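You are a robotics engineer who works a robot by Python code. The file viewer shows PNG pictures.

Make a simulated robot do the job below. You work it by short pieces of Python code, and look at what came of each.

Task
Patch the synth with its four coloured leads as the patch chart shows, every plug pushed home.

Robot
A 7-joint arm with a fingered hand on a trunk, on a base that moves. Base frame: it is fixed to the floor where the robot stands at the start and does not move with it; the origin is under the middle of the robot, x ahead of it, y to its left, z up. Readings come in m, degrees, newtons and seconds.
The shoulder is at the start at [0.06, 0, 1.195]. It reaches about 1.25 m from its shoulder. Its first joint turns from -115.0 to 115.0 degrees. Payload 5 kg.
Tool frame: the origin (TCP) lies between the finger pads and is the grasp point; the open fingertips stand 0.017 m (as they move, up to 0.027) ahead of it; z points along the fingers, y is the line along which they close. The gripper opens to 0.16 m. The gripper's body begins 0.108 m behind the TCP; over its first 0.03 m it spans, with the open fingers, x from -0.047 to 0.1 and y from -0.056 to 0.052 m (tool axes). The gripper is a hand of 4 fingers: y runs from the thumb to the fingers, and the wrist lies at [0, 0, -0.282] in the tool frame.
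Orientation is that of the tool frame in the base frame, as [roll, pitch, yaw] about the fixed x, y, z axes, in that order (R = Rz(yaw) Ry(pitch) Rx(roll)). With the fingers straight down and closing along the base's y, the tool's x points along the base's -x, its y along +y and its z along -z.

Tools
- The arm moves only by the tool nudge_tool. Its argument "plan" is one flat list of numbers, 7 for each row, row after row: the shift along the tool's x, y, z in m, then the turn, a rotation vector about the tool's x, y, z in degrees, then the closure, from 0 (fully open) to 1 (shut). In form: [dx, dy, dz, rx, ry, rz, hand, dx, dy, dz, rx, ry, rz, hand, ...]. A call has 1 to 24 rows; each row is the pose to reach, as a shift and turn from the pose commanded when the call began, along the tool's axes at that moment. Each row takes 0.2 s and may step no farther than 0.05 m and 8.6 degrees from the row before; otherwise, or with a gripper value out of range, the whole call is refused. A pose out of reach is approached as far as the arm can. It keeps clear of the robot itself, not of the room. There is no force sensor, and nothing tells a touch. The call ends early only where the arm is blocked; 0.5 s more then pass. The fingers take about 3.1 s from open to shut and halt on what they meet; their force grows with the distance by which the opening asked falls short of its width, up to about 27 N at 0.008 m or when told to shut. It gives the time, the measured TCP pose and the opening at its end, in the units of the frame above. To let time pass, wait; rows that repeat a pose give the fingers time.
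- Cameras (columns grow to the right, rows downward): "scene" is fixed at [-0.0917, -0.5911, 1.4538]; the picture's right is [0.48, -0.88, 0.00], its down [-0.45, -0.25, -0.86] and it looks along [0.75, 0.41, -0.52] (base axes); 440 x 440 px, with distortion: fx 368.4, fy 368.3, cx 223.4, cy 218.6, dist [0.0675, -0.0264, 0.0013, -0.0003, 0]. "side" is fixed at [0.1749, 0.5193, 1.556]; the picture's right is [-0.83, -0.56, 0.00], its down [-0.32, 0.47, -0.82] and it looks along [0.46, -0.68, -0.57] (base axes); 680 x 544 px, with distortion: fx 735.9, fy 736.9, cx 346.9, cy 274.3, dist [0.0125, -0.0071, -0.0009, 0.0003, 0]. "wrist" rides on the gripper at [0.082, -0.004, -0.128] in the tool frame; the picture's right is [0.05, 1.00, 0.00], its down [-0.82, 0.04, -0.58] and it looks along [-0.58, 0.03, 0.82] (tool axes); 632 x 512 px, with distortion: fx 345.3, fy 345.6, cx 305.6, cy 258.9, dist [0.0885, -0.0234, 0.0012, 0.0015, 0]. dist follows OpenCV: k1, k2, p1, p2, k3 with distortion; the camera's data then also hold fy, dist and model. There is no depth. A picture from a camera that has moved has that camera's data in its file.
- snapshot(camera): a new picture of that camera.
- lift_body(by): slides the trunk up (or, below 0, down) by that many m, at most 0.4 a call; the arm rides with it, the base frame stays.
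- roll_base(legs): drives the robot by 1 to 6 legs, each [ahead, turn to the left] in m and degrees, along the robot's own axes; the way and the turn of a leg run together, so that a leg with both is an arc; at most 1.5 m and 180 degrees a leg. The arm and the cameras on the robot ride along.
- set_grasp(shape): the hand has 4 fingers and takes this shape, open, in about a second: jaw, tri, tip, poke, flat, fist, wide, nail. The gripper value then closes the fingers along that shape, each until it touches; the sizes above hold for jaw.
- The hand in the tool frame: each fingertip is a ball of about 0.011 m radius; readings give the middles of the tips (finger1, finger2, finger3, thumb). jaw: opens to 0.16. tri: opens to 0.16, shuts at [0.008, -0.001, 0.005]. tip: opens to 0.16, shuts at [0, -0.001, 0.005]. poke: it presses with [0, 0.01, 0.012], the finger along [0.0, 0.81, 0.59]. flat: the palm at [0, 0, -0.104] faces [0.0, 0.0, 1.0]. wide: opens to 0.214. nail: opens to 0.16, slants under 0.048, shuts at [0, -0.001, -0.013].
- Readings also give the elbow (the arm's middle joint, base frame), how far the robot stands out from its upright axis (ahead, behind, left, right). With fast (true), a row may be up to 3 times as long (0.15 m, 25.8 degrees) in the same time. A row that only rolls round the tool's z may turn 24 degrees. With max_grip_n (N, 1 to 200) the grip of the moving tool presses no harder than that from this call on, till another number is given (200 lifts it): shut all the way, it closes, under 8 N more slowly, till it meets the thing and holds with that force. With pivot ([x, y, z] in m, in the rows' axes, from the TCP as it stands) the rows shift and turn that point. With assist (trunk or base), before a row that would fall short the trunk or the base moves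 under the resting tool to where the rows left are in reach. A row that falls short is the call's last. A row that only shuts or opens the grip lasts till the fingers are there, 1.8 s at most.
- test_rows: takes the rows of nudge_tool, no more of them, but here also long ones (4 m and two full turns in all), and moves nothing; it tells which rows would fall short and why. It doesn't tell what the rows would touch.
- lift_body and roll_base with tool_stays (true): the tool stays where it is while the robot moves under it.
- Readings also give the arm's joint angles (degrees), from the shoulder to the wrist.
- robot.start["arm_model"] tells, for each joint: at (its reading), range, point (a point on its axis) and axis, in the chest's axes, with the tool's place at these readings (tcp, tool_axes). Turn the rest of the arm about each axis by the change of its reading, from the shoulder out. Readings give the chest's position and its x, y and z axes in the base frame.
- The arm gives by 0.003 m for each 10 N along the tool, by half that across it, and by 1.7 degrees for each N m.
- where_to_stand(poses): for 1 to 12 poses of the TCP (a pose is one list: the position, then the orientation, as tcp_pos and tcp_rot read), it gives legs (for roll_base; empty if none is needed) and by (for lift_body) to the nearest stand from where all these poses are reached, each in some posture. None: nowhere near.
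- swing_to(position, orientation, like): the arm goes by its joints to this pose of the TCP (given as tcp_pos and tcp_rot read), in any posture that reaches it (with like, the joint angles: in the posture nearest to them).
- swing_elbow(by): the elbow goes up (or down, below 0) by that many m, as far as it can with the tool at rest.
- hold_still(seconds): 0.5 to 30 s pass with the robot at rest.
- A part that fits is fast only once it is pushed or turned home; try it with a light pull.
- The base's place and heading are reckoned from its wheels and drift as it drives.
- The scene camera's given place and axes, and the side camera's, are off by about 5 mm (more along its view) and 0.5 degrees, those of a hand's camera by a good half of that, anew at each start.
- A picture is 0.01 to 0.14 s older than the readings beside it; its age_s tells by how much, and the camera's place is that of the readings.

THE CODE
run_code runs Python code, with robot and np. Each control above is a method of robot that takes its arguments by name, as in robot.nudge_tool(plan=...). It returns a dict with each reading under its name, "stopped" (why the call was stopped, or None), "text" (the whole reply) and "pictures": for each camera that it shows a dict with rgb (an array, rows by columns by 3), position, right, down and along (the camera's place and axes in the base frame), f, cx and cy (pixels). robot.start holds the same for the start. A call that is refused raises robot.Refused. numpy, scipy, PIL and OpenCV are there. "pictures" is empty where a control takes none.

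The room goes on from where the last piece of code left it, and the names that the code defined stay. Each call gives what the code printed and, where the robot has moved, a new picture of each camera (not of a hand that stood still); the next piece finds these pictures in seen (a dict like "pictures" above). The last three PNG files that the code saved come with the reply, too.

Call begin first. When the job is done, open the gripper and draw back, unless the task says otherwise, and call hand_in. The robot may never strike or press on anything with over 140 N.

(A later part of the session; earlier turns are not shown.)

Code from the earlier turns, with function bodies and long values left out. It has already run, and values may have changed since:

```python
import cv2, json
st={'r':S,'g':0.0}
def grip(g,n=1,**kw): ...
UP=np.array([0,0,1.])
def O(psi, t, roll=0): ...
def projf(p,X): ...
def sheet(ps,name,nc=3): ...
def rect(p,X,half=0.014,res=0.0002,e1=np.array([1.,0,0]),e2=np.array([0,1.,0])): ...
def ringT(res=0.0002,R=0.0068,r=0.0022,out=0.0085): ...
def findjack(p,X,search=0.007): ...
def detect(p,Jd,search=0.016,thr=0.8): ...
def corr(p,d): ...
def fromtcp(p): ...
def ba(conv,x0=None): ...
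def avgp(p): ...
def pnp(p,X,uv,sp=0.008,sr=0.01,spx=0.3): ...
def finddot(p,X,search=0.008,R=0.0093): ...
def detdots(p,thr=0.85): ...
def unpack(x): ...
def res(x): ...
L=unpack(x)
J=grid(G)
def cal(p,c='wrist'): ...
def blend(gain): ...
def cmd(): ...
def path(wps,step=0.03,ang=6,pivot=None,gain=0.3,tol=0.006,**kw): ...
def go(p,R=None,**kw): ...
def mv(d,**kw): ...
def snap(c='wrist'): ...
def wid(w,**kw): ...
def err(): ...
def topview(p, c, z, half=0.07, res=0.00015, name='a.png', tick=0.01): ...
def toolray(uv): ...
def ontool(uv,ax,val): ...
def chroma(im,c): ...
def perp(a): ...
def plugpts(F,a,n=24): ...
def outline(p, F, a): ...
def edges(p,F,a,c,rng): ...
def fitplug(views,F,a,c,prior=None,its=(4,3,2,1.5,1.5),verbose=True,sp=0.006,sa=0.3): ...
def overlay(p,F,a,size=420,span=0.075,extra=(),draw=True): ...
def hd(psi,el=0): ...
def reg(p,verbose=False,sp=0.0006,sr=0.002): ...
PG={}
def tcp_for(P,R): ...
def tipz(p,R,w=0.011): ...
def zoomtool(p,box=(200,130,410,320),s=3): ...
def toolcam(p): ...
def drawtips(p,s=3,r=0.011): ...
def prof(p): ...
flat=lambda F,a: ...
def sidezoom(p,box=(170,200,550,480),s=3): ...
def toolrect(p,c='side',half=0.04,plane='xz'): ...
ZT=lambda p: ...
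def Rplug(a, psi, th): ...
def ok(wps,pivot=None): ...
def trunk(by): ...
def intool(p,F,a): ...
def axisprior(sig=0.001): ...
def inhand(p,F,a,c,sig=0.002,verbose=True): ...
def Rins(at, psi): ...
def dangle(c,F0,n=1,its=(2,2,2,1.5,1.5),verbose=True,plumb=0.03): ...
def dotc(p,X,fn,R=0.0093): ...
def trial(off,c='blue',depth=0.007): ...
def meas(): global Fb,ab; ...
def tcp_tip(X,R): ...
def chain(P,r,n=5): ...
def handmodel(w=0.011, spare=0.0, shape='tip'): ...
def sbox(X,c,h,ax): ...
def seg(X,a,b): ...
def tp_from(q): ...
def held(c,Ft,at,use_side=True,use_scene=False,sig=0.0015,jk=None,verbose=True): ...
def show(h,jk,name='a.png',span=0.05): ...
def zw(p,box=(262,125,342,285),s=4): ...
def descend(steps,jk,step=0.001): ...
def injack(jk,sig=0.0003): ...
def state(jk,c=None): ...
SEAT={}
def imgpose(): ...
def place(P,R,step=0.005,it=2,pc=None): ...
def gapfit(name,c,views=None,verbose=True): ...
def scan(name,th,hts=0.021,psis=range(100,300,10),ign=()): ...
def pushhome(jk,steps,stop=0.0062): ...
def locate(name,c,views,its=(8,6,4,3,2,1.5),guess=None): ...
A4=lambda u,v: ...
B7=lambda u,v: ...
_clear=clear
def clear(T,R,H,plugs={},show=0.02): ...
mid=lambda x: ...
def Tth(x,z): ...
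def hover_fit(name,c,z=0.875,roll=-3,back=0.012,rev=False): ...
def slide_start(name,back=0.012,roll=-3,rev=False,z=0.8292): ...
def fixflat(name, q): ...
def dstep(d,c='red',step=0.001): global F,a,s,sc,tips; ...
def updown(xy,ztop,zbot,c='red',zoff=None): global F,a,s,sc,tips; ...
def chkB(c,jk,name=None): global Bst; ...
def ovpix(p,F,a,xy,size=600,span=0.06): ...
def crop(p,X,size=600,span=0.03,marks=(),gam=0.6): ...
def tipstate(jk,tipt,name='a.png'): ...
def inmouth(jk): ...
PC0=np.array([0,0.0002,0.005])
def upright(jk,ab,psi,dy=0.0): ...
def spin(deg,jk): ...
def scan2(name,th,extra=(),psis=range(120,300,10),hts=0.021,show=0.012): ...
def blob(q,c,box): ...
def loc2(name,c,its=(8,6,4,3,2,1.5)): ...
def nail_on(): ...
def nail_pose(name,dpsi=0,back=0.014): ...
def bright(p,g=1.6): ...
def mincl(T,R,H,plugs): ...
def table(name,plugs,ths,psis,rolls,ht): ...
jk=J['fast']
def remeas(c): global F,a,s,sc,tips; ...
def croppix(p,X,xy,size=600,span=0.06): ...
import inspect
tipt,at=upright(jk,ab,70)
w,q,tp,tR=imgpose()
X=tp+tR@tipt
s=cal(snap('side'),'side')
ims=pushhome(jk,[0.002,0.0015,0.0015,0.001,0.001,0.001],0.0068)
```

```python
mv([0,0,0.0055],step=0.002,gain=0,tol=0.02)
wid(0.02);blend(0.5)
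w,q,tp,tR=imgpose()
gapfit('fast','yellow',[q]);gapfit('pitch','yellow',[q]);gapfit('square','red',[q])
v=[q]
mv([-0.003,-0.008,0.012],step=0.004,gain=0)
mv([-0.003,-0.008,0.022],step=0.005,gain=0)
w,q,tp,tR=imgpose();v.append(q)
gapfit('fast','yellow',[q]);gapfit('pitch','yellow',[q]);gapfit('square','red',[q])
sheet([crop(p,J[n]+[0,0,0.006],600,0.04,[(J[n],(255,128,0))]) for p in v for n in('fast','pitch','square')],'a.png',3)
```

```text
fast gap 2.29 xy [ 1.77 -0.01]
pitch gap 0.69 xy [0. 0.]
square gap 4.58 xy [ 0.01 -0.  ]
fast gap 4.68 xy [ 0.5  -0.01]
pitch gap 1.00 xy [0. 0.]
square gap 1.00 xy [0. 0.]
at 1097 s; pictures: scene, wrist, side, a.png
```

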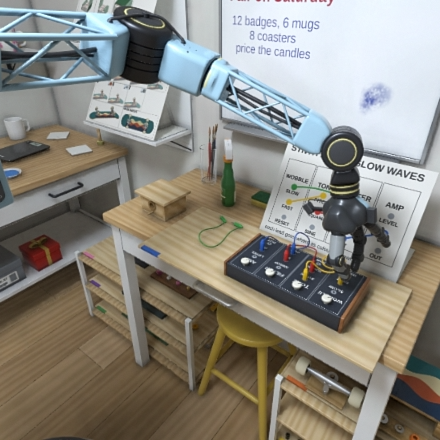

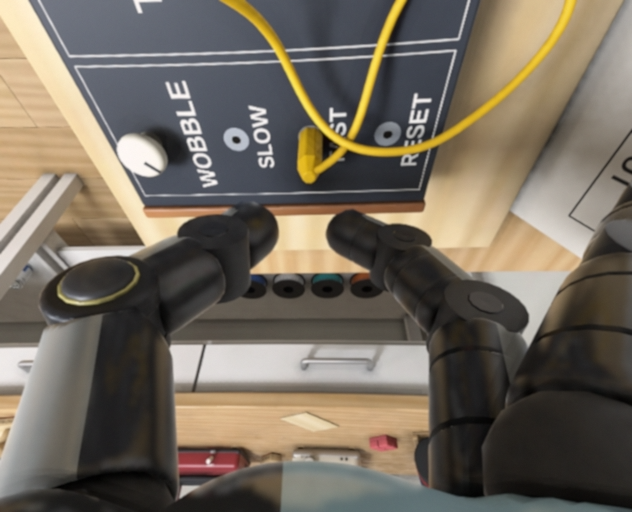

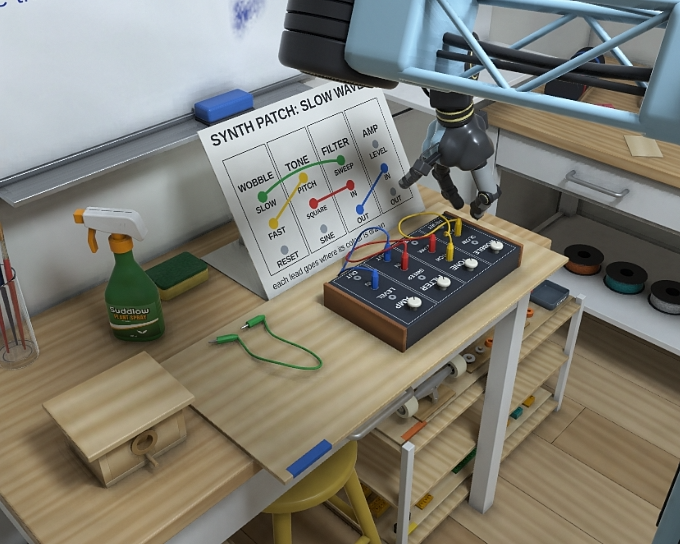

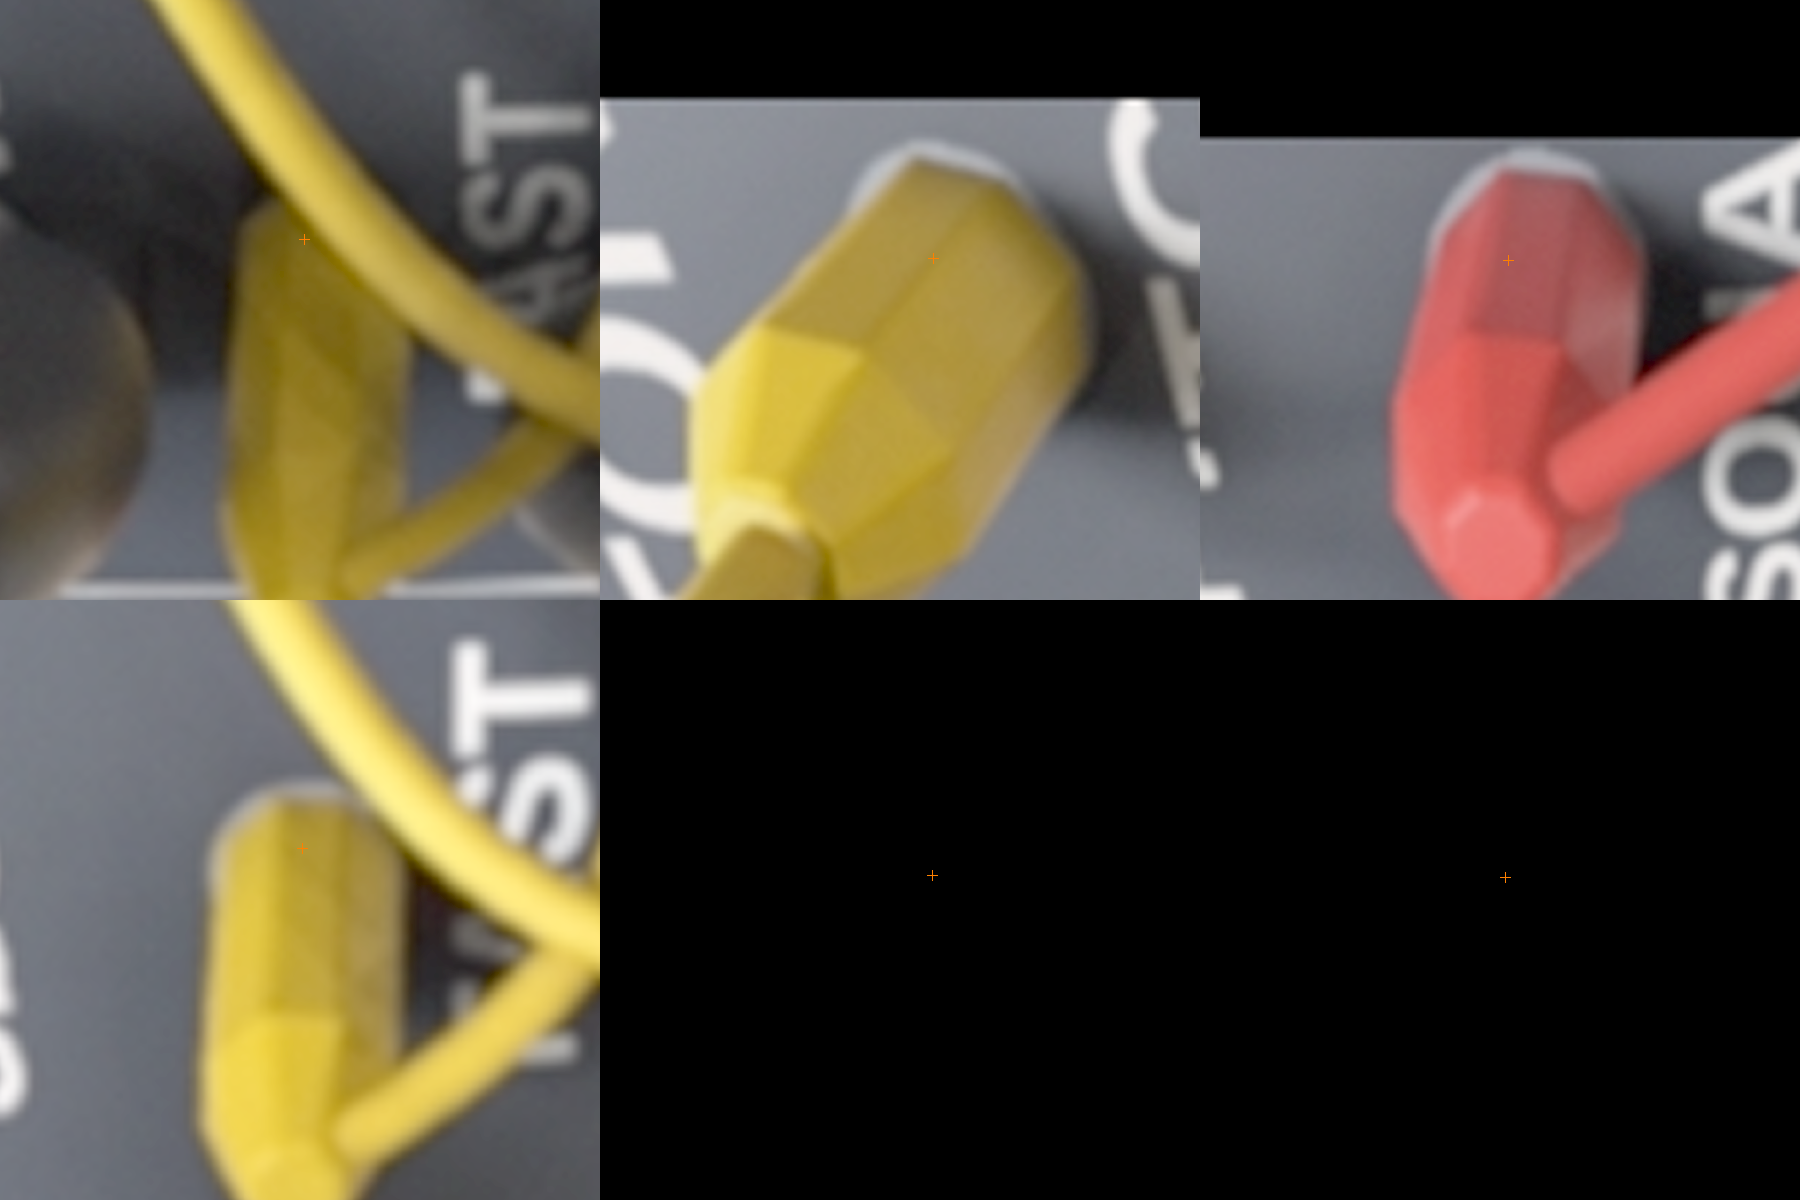

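```python
SEAT
print(type(SEAT),SEAT)
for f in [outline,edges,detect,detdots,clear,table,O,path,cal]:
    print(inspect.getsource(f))
print(list(L.keys()))
mv([0,0,0.05],step=0.01)
```

```text
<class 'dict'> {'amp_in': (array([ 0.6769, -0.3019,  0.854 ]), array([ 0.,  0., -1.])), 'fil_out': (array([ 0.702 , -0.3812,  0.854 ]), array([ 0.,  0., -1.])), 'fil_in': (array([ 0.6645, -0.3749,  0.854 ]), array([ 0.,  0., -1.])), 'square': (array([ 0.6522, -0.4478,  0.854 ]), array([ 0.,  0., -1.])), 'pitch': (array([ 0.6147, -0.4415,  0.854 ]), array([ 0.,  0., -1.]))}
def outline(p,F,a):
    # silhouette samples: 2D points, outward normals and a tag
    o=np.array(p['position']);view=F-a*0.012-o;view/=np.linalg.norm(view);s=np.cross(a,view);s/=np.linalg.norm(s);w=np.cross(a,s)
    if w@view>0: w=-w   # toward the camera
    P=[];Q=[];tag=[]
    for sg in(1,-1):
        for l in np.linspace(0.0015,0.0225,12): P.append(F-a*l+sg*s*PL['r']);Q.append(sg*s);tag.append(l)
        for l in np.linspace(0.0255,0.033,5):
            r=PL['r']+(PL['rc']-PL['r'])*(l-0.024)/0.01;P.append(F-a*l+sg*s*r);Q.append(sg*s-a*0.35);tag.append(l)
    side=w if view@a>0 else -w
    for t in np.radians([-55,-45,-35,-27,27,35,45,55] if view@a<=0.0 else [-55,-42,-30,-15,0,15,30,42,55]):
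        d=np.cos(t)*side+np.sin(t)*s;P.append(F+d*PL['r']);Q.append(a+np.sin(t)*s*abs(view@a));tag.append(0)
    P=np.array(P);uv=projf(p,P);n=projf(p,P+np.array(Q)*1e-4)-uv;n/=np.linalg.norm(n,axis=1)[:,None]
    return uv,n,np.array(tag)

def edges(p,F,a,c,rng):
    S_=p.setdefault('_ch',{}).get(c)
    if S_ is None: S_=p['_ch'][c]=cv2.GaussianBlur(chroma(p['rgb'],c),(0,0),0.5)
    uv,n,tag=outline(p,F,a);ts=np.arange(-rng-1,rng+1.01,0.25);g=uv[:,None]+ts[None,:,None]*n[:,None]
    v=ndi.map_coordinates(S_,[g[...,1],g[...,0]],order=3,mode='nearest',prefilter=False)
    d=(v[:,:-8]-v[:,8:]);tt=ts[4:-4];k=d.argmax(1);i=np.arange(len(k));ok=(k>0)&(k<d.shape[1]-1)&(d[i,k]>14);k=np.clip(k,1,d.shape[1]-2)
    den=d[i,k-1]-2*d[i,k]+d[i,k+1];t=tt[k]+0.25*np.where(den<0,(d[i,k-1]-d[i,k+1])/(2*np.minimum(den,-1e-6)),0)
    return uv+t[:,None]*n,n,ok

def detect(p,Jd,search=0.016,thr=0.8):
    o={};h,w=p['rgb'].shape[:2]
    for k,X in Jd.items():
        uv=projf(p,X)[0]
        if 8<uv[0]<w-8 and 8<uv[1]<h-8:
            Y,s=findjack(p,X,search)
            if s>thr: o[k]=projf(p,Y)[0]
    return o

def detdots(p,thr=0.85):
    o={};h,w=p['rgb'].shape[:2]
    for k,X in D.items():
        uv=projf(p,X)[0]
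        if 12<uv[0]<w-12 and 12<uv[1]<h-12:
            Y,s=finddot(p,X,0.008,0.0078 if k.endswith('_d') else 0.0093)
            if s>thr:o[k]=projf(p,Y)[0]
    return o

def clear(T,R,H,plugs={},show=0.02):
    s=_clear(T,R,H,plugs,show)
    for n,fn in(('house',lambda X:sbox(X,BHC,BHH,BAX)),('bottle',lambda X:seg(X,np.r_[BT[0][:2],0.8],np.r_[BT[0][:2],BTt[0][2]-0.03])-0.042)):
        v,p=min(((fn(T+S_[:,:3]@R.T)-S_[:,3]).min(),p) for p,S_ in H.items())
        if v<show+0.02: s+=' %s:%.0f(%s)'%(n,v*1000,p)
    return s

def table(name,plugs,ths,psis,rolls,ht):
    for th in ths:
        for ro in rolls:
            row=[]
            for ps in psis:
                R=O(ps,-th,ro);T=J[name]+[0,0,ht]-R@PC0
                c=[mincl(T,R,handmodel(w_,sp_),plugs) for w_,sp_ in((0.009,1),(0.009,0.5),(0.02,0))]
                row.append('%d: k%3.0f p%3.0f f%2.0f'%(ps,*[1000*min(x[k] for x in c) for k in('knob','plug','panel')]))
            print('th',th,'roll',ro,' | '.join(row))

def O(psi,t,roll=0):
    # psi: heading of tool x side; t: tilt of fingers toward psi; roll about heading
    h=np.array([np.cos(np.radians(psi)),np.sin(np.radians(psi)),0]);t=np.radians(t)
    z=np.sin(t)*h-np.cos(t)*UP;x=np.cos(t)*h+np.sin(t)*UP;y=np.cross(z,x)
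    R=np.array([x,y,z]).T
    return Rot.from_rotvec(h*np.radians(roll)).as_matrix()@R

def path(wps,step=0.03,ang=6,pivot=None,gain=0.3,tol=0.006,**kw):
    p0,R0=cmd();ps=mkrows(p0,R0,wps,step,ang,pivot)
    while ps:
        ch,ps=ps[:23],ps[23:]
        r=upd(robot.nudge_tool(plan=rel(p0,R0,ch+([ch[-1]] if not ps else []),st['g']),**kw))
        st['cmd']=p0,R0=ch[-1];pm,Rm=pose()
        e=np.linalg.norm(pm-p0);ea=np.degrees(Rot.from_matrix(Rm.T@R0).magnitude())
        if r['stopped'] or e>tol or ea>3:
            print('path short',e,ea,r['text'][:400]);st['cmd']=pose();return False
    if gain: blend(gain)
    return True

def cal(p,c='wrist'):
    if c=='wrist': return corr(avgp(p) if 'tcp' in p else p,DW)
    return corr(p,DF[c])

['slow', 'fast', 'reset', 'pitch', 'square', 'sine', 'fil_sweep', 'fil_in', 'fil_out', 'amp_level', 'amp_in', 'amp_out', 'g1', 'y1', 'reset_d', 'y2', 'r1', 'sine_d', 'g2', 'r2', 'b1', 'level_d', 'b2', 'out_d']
at 1098 s; pictures: scene, wrist, side
```

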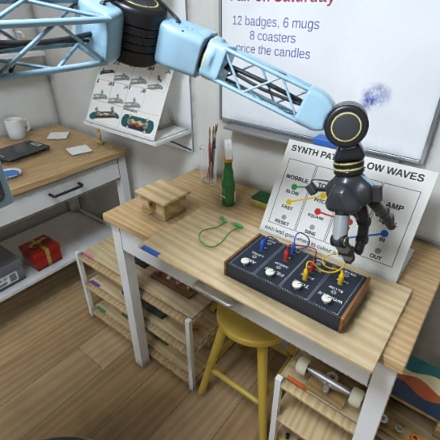

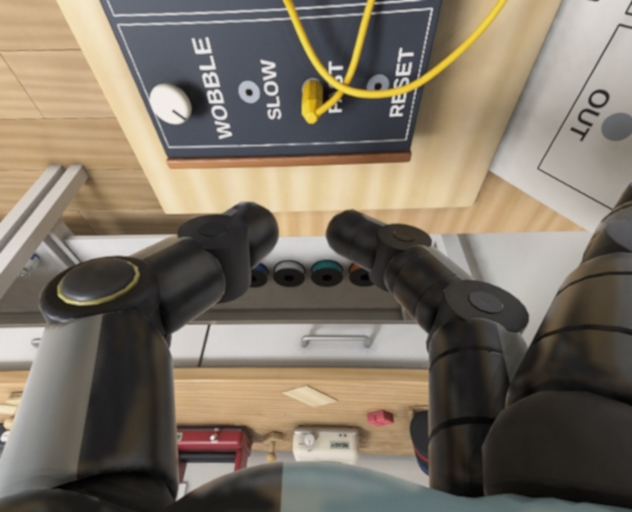

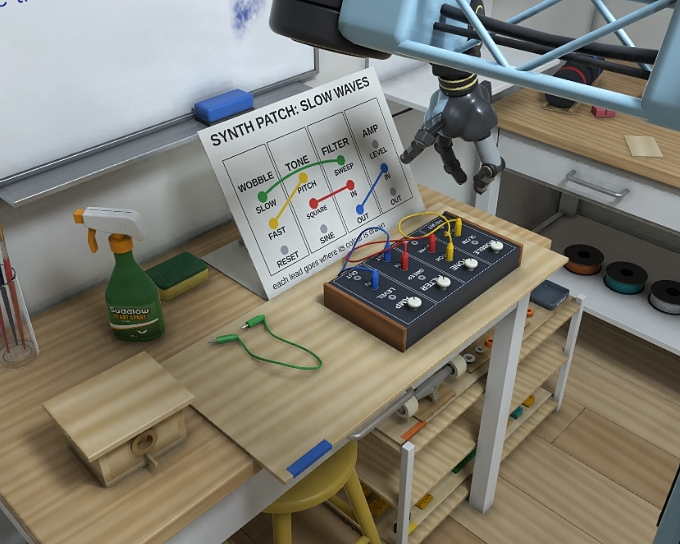

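```python
SEAT['fast']=(J['fast'].copy(),np.array([0,0,-1.]))
wid(0.06)
go([0.60,-0.50,1.02],O(110,-16))
go([0.54,-0.47,1.0],O(170,-30))
V=[]
wps=[([0.50,-0.47,0.92],O(170,-45)),([0.50,-0.40,0.92],O(170,-45))]
for T,R_ in wps: print(clear(np.array(T),R_,handmodel(0.06,0),SEAT,0.04))
print(st['r']['joint angles'])
```

```text
[3.9, 76.7, -62.6, 117.1, -59.8, -72.4, -30.4]
at 1104 s; pictures: scene, wrist, side
```

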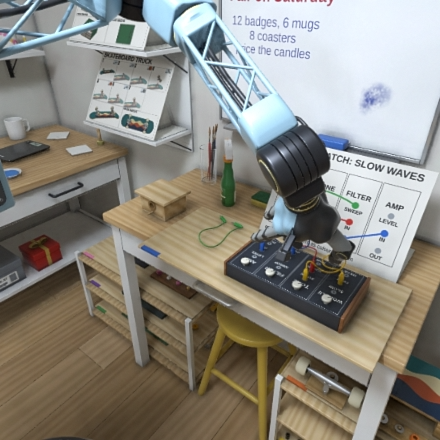

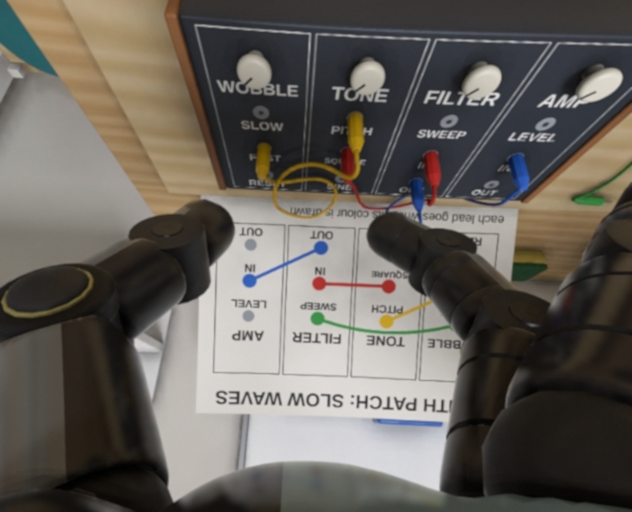

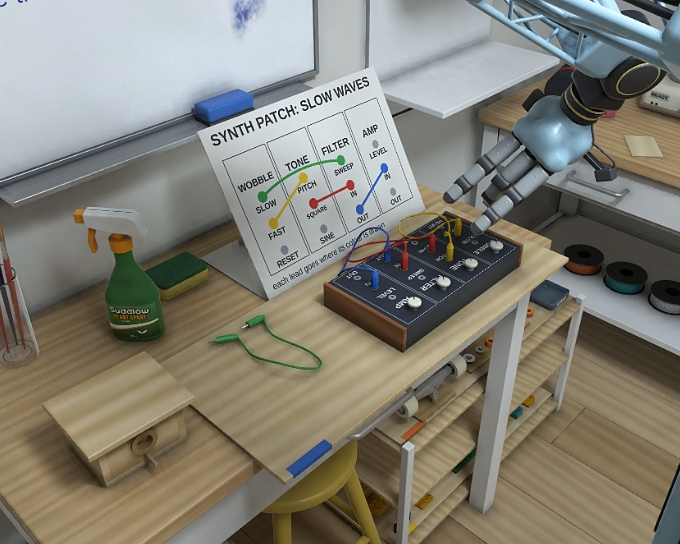

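```python
V=[reg(snap(),True)]
for T,R_ in [([0.55,-0.46,0.93],O(170,-45)),([0.53,-0.45,0.91],O(170,-55)),([0.555,-0.38,0.925],O(170,-52))]:
    print(clear(np.array(T),R_,handmodel(0.06,0),SEAT,0.05))
    if ok([(np.array(T),R_)]):
        go(T,R_,step=0.015,ang=4);robot.hold_still(seconds=0.5);V.append(reg(snap(),True))
print(st['r']['joint angles'])
names=['fast','pitch','square','fil_in','fil_out','amp_in']
sheet([crop(p,J[n]+[0,0,0.016],330,0.05,[(J[n],(255,128,0)),(J[n]+[0,0,0.0345],(0,255,255))])[::-1,::-1] for p in V for n in names],'a.png',6)
```

```text
reg 12 [-0.089  -0.4901  0.2614  0.3951 -0.4586  0.7568] 0.05
knobW:41(thumb) knobT:41(finger)
reg 10 [-0.5947  0.0772 -0.8636  0.4199 -2.1233  0.1036] 0.04
knobW:27(thumb) knobT:29(finger) synth:41(finger)
reg 6 [-0.0076  0.1246 -0.5543 -0.9996  0.2115  0.5657] 0.08
knobT:37(thumb) knobF:38(finger)
reg 7 [ 0.0829 -0.2257 -0.2516  0.3382 -0.4262  0.9651] 0.03
[6.1, 82.7, -44.1, 124.7, -27.2, -87.2, -52.5]
at 1110 s; pictures: scene, wrist, side, a.png
```

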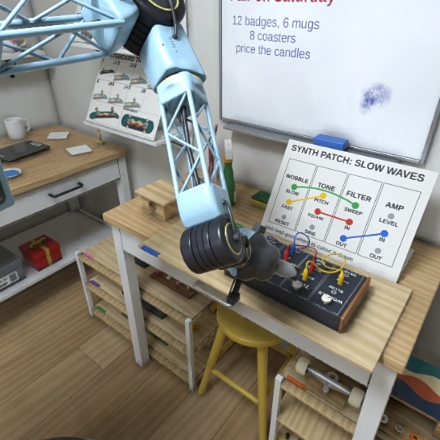

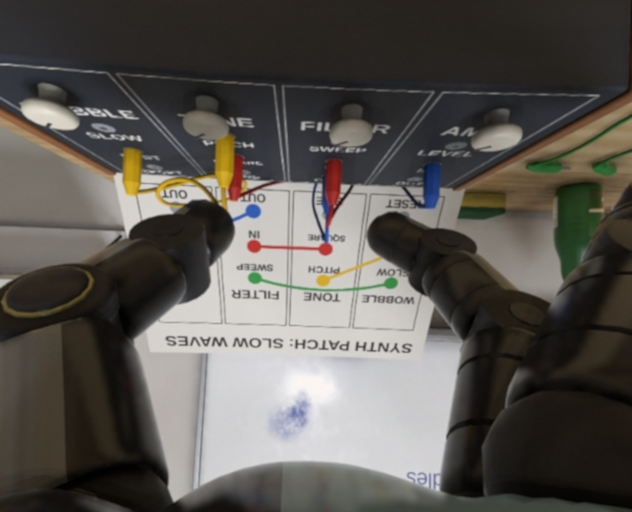

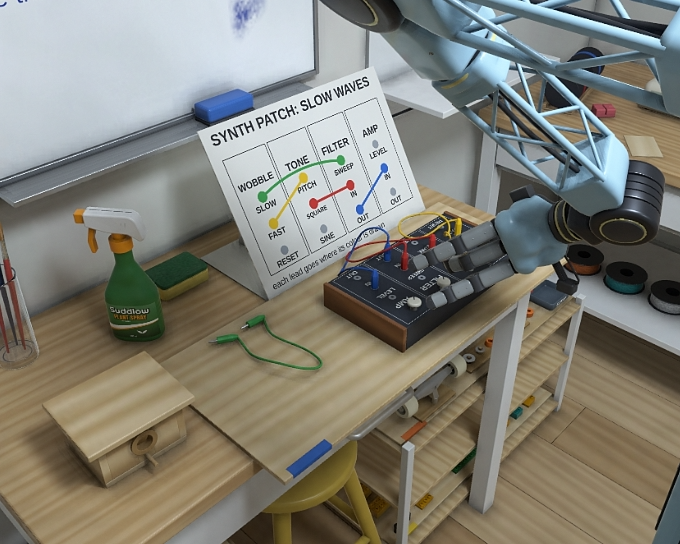

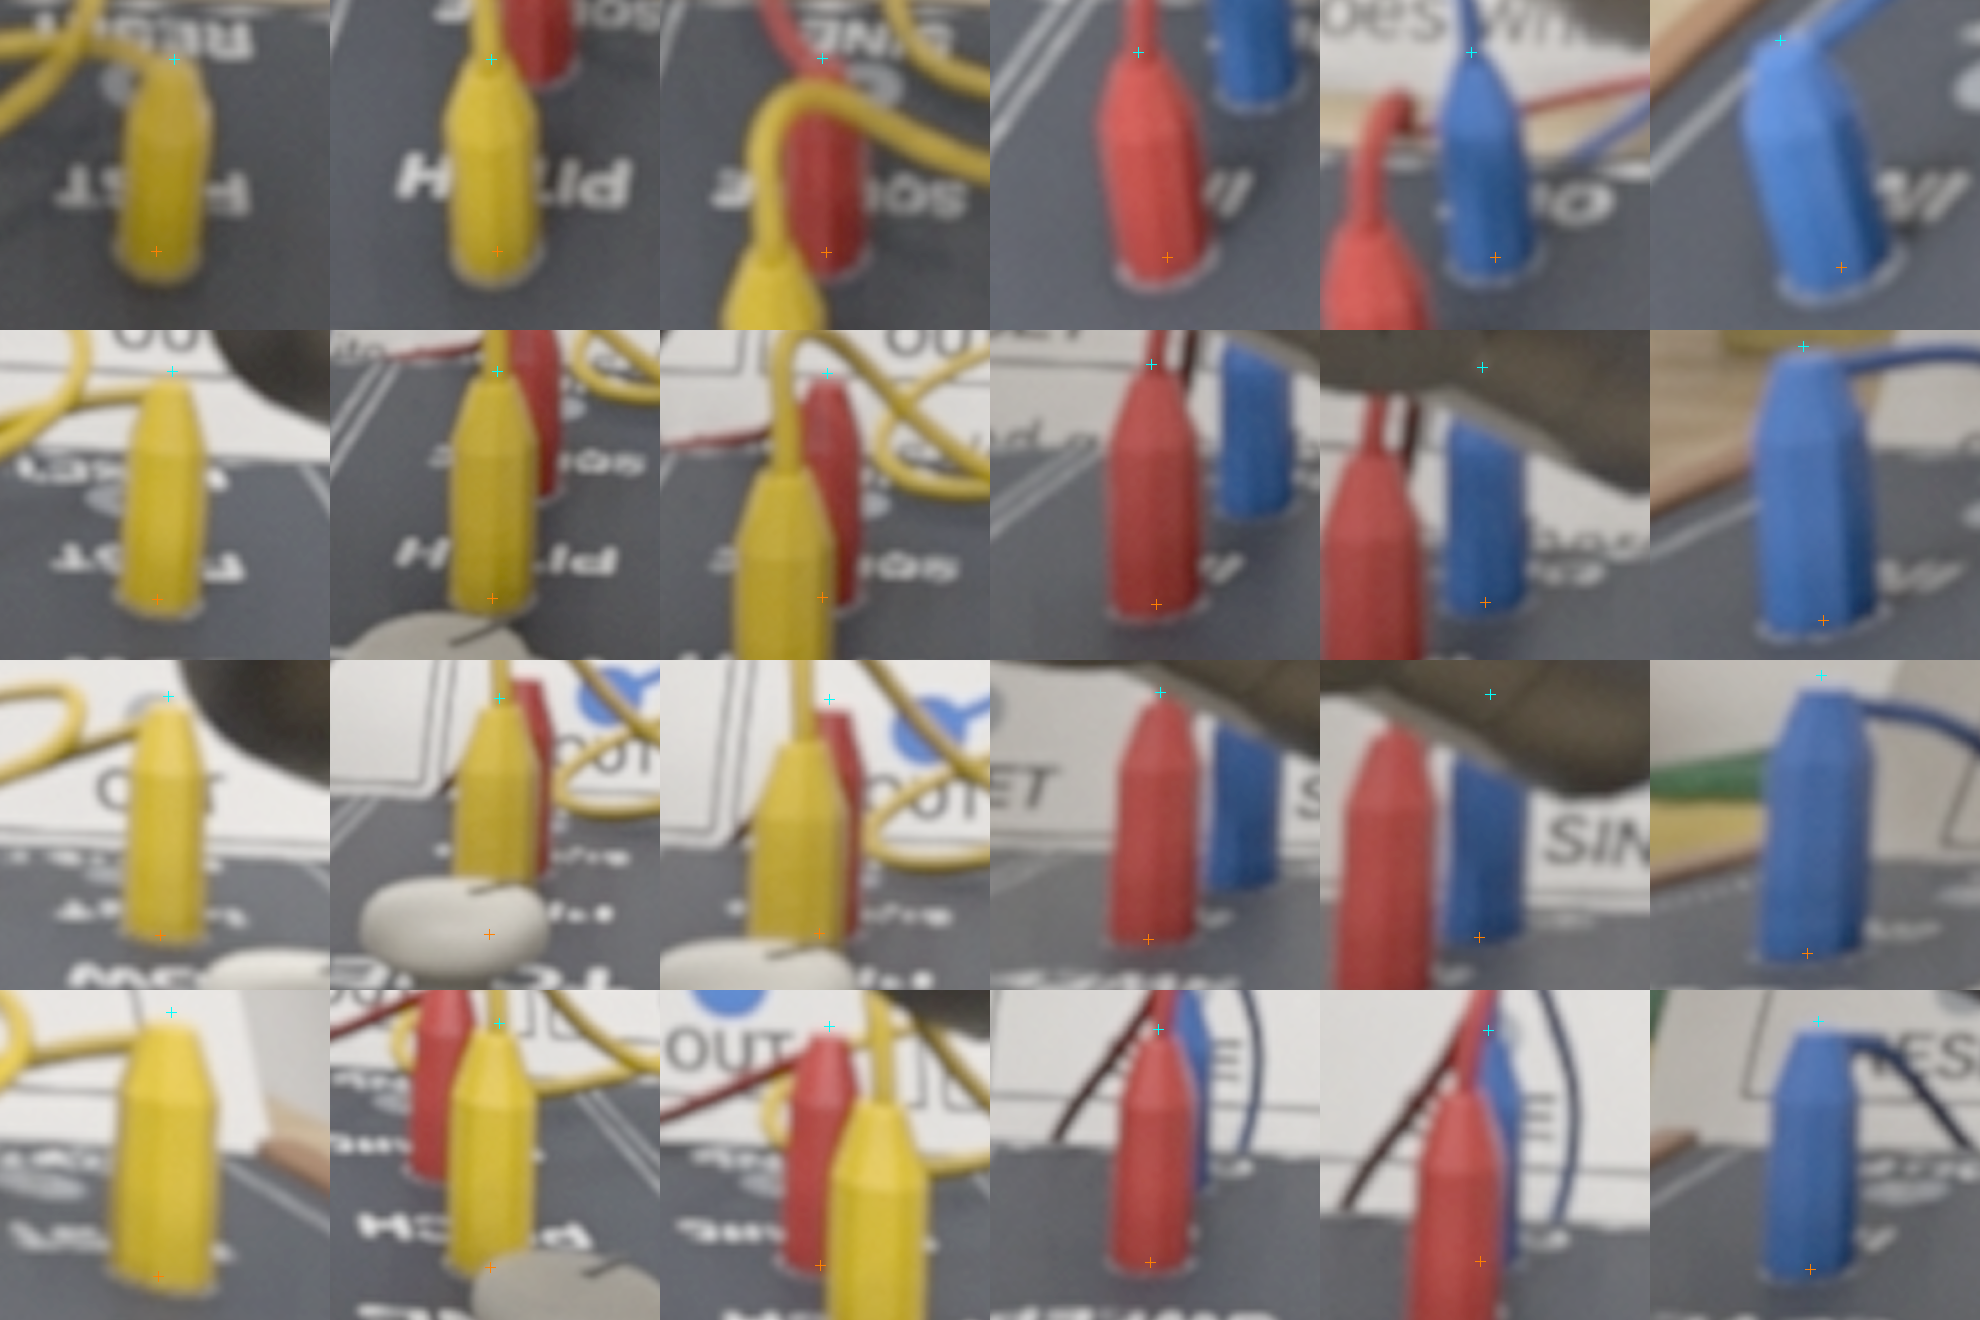

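```python
def rect(p,jk,zr=(-0.004,0.038),wr=0.011,s=14000,lines=(0,0.023,0.033),front=0.0):
    d=jk-np.array(p['position']);d[2]=0;d/=np.linalg.norm(d);r=np.cross(d,UP)
    zs=np.arange(zr[1],zr[0],-1/s);us=np.arange(-wr,wr,1/s)
    G=jk-d*front+us[None,:,None]*r+zs[:,None,None]*UP
    uv=projf(p,G.reshape(-1,3)).reshape(len(zs),len(us),2).astype(np.float32)
    im=cv2.remap(p['rgb'],uv[...,0],uv[...,1],cv2.INTER_CUBIC);im=(255*(im/255.)**0.6).astype(np.uint8)
    for z in lines:
        y=int(round((zr[1]-z)*s));im[y,:40]=(0,255,255);im[y,-40:]=(0,255,255);im[y,::12]=(0,255,255)
    return im
sheet([rect(p,J[n],front=0.0054) for p in (V[1],V[3]) for n in names],'a.png',6)
sheet([rect(p,J[n],front=0.0054) for p in (V[0],V[2]) for n in names],'b.png',6)
for p in V: print(p['position'])
```

```text
[ 0.4072 -0.4482  1.0723]
[ 0.4034 -0.4364  0.965 ]
[ 0.3804 -0.4262  0.9196]
[ 0.4055 -0.3566  0.9419]
at 1110 s; pictures: a.png, b.png
```

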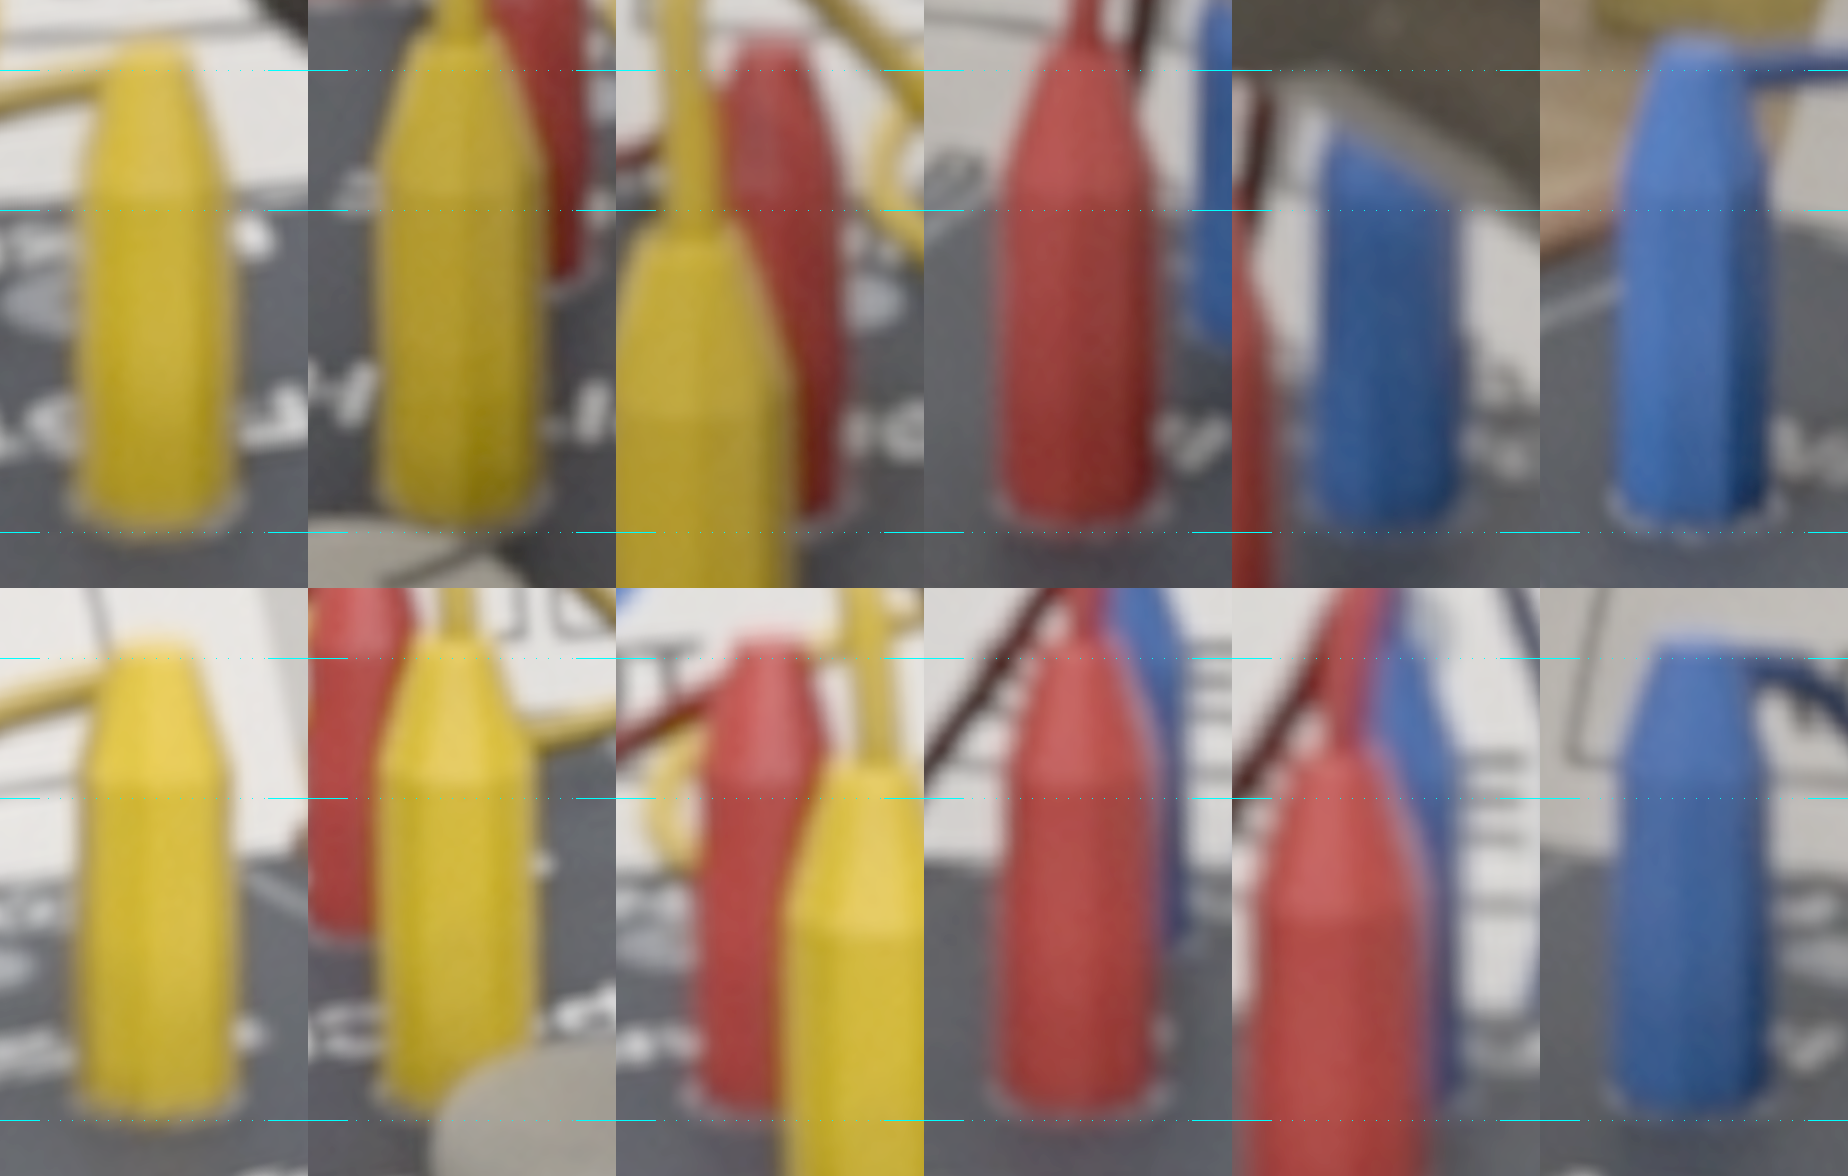

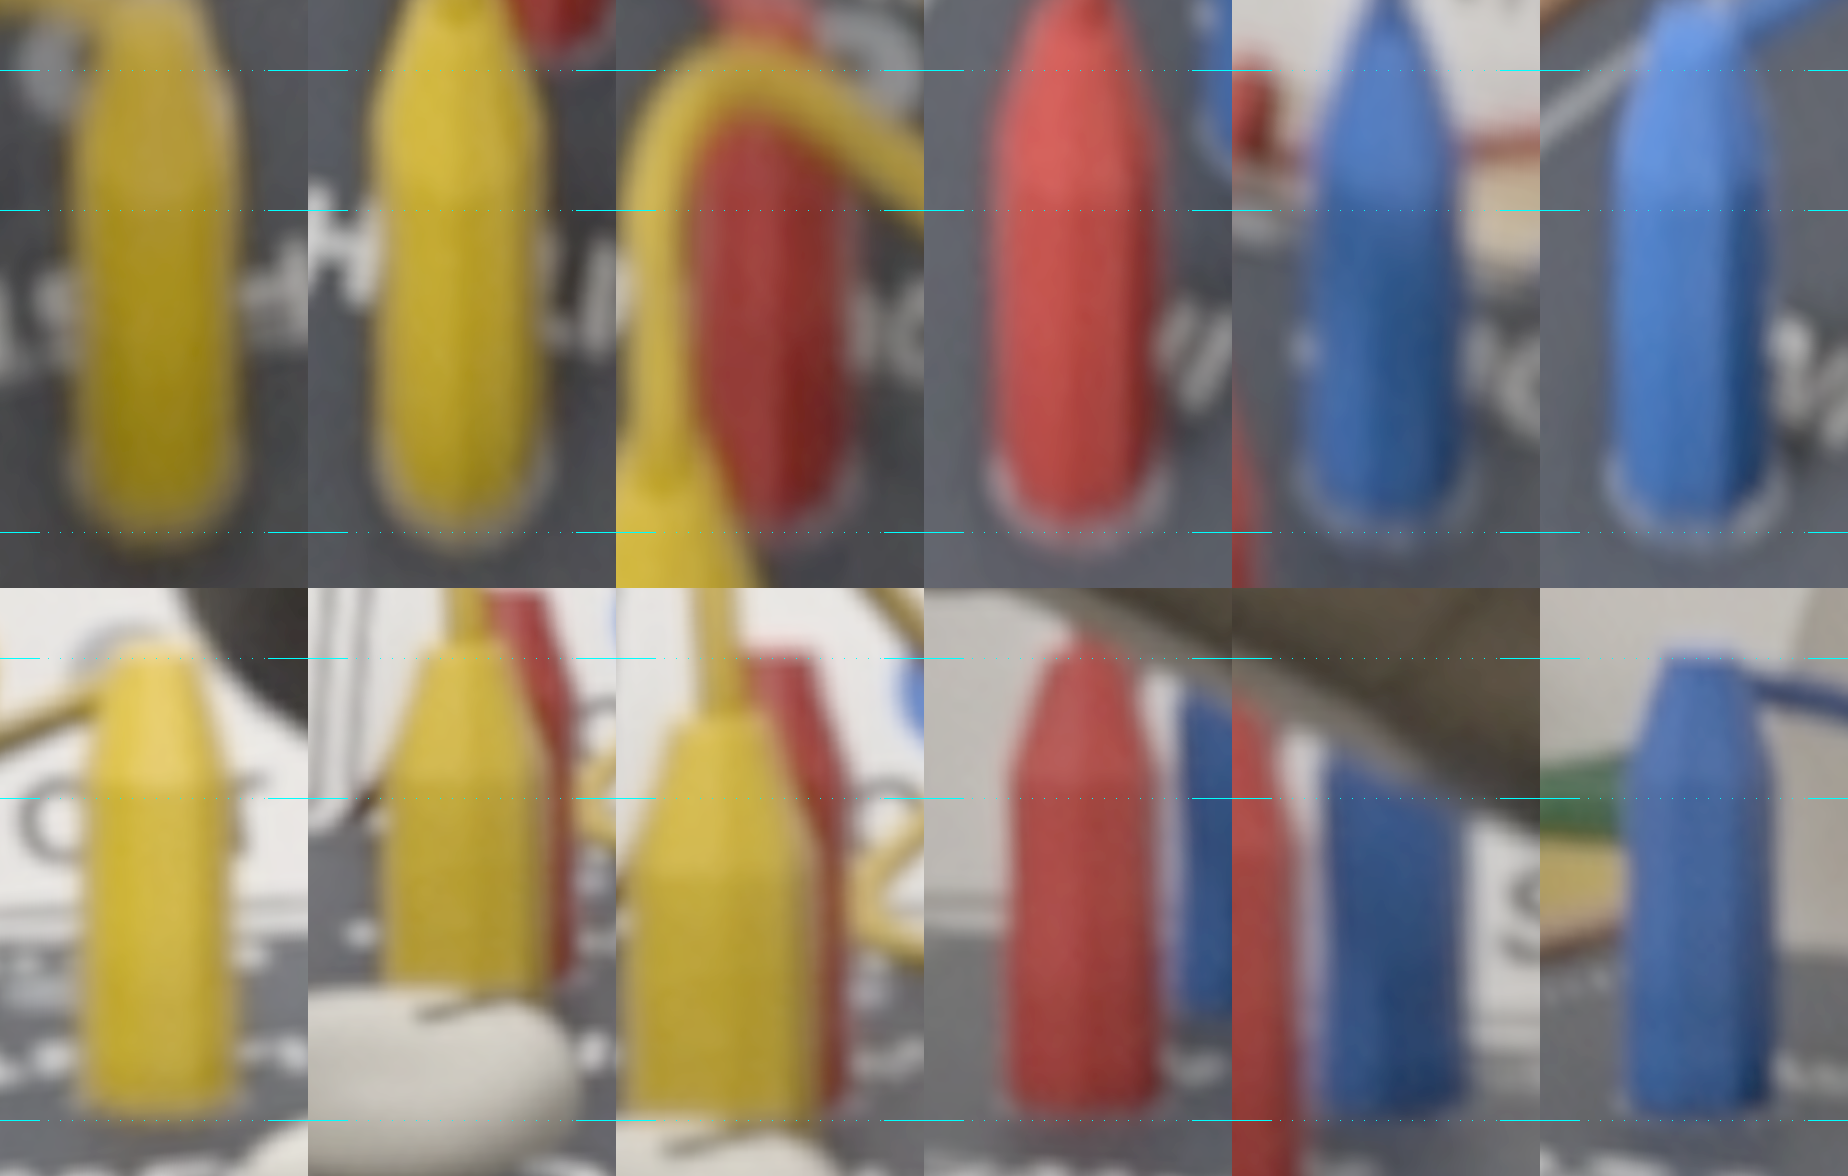

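```python
go([0.52,-0.36,1.02],O(170,-30),step=0.02)
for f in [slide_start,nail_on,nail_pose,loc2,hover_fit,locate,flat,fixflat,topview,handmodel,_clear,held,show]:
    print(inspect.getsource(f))
print(PG)
go([0.72,-0.14,1.0],O(170,-12))
w=snap();q=reg(w,True)
```

```text
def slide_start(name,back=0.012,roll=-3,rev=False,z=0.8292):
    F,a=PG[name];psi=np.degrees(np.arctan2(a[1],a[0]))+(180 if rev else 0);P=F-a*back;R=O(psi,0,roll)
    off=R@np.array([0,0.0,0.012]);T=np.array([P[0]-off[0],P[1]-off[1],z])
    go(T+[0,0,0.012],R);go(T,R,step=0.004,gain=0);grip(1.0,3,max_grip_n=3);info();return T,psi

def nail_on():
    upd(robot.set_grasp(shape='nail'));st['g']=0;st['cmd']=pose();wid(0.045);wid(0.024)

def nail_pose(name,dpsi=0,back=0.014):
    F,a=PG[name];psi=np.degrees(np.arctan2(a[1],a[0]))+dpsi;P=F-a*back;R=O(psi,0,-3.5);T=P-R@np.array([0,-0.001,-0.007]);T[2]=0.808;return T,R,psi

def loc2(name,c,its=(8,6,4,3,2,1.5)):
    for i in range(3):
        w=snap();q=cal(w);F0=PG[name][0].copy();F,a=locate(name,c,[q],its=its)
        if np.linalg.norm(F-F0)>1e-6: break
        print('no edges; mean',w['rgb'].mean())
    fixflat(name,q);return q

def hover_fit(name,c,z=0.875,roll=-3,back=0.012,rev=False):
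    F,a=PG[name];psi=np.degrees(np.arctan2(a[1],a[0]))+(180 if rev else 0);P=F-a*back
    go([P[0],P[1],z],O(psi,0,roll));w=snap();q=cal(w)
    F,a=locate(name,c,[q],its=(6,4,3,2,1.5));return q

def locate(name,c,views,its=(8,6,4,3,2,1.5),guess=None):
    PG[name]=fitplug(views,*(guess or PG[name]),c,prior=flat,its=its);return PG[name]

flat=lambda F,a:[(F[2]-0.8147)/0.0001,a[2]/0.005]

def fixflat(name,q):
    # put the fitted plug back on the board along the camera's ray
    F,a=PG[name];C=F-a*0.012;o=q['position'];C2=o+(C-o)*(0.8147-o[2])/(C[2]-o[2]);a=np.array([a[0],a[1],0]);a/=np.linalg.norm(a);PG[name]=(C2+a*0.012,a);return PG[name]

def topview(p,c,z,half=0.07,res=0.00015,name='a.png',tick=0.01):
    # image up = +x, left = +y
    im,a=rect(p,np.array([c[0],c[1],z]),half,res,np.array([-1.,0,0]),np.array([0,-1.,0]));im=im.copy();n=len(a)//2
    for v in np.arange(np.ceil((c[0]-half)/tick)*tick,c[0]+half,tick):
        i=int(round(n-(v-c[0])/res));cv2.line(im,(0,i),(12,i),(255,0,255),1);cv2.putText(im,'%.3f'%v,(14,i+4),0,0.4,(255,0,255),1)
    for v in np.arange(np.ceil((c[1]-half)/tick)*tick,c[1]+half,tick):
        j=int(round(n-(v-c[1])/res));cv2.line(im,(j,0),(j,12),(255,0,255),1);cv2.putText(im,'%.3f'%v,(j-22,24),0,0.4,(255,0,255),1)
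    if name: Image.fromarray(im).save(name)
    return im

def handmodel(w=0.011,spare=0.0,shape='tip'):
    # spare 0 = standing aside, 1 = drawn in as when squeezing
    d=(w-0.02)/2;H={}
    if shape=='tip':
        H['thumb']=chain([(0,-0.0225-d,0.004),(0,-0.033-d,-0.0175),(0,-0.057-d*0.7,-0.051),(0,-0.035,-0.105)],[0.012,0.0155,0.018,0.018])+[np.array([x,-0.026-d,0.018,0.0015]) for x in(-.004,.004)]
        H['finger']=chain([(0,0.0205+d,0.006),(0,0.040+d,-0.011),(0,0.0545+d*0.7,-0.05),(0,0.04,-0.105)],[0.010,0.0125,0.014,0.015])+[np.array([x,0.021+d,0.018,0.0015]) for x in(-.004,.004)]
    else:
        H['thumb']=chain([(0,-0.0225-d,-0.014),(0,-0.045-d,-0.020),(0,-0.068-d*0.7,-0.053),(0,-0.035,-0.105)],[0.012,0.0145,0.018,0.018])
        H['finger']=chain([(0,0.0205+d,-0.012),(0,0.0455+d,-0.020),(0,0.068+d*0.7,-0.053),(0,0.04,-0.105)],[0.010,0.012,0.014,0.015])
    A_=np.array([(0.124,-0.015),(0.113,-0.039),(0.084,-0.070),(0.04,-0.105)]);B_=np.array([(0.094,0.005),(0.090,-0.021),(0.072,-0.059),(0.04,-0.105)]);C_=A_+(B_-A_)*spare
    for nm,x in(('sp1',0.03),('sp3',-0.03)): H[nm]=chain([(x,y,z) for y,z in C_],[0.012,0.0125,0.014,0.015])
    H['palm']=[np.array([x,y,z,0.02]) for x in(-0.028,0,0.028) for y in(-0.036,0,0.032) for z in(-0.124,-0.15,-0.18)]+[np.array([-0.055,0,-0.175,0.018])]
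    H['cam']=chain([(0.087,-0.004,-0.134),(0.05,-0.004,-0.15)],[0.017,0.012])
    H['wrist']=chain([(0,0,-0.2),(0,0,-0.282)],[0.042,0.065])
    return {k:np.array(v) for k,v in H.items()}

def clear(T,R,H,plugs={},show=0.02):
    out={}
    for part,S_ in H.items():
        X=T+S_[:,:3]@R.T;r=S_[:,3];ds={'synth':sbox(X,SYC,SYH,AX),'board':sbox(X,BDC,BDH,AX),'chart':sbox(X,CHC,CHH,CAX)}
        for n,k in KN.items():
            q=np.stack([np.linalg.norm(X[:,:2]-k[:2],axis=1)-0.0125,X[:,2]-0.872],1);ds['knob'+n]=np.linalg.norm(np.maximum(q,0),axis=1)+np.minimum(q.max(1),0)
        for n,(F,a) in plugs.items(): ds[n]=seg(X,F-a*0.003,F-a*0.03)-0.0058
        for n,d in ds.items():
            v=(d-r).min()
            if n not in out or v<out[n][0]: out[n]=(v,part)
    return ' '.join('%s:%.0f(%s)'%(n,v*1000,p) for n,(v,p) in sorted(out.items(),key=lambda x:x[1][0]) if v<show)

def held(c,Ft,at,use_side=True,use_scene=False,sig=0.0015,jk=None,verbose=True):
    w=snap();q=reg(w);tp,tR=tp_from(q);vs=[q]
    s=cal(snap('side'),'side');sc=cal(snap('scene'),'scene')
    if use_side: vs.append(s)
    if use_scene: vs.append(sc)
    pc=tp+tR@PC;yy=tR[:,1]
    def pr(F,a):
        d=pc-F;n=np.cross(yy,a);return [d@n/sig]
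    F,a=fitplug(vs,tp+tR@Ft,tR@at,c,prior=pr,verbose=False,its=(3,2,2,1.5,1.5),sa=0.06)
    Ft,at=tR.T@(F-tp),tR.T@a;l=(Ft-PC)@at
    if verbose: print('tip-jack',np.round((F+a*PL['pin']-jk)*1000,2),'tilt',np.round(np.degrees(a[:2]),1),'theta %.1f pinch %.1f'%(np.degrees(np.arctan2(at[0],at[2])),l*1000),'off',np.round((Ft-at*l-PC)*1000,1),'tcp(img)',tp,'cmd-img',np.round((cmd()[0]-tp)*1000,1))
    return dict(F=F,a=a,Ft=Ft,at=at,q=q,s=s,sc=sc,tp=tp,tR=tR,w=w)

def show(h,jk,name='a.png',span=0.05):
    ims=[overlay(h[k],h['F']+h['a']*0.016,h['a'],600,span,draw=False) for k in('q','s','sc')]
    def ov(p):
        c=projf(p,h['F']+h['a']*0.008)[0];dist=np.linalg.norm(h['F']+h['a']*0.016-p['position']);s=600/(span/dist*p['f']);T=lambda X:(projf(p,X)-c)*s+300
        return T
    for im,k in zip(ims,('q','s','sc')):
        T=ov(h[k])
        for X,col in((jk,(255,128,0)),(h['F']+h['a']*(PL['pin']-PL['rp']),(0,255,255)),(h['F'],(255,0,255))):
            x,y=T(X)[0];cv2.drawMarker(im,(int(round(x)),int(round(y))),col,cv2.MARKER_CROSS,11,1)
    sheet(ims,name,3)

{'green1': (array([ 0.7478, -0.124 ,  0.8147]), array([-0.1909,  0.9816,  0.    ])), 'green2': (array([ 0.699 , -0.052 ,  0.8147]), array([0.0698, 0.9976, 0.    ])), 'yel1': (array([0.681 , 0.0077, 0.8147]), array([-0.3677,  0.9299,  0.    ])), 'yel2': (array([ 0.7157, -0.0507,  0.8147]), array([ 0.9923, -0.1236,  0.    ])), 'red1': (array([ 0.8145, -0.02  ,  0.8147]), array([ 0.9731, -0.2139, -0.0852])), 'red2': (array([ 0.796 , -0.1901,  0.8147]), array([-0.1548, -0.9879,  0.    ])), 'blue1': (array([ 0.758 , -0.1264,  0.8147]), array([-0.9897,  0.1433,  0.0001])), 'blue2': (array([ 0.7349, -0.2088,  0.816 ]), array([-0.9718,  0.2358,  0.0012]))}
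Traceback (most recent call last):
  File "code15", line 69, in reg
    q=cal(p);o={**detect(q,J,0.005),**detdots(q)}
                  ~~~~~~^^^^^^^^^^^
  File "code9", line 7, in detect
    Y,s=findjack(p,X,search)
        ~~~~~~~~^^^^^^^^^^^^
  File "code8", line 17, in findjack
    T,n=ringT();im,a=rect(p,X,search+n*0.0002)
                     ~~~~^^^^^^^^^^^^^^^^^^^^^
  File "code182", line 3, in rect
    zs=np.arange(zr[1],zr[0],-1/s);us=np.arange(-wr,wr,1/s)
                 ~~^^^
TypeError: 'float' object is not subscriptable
at 1114 s; pictures: scene, wrist, side
```

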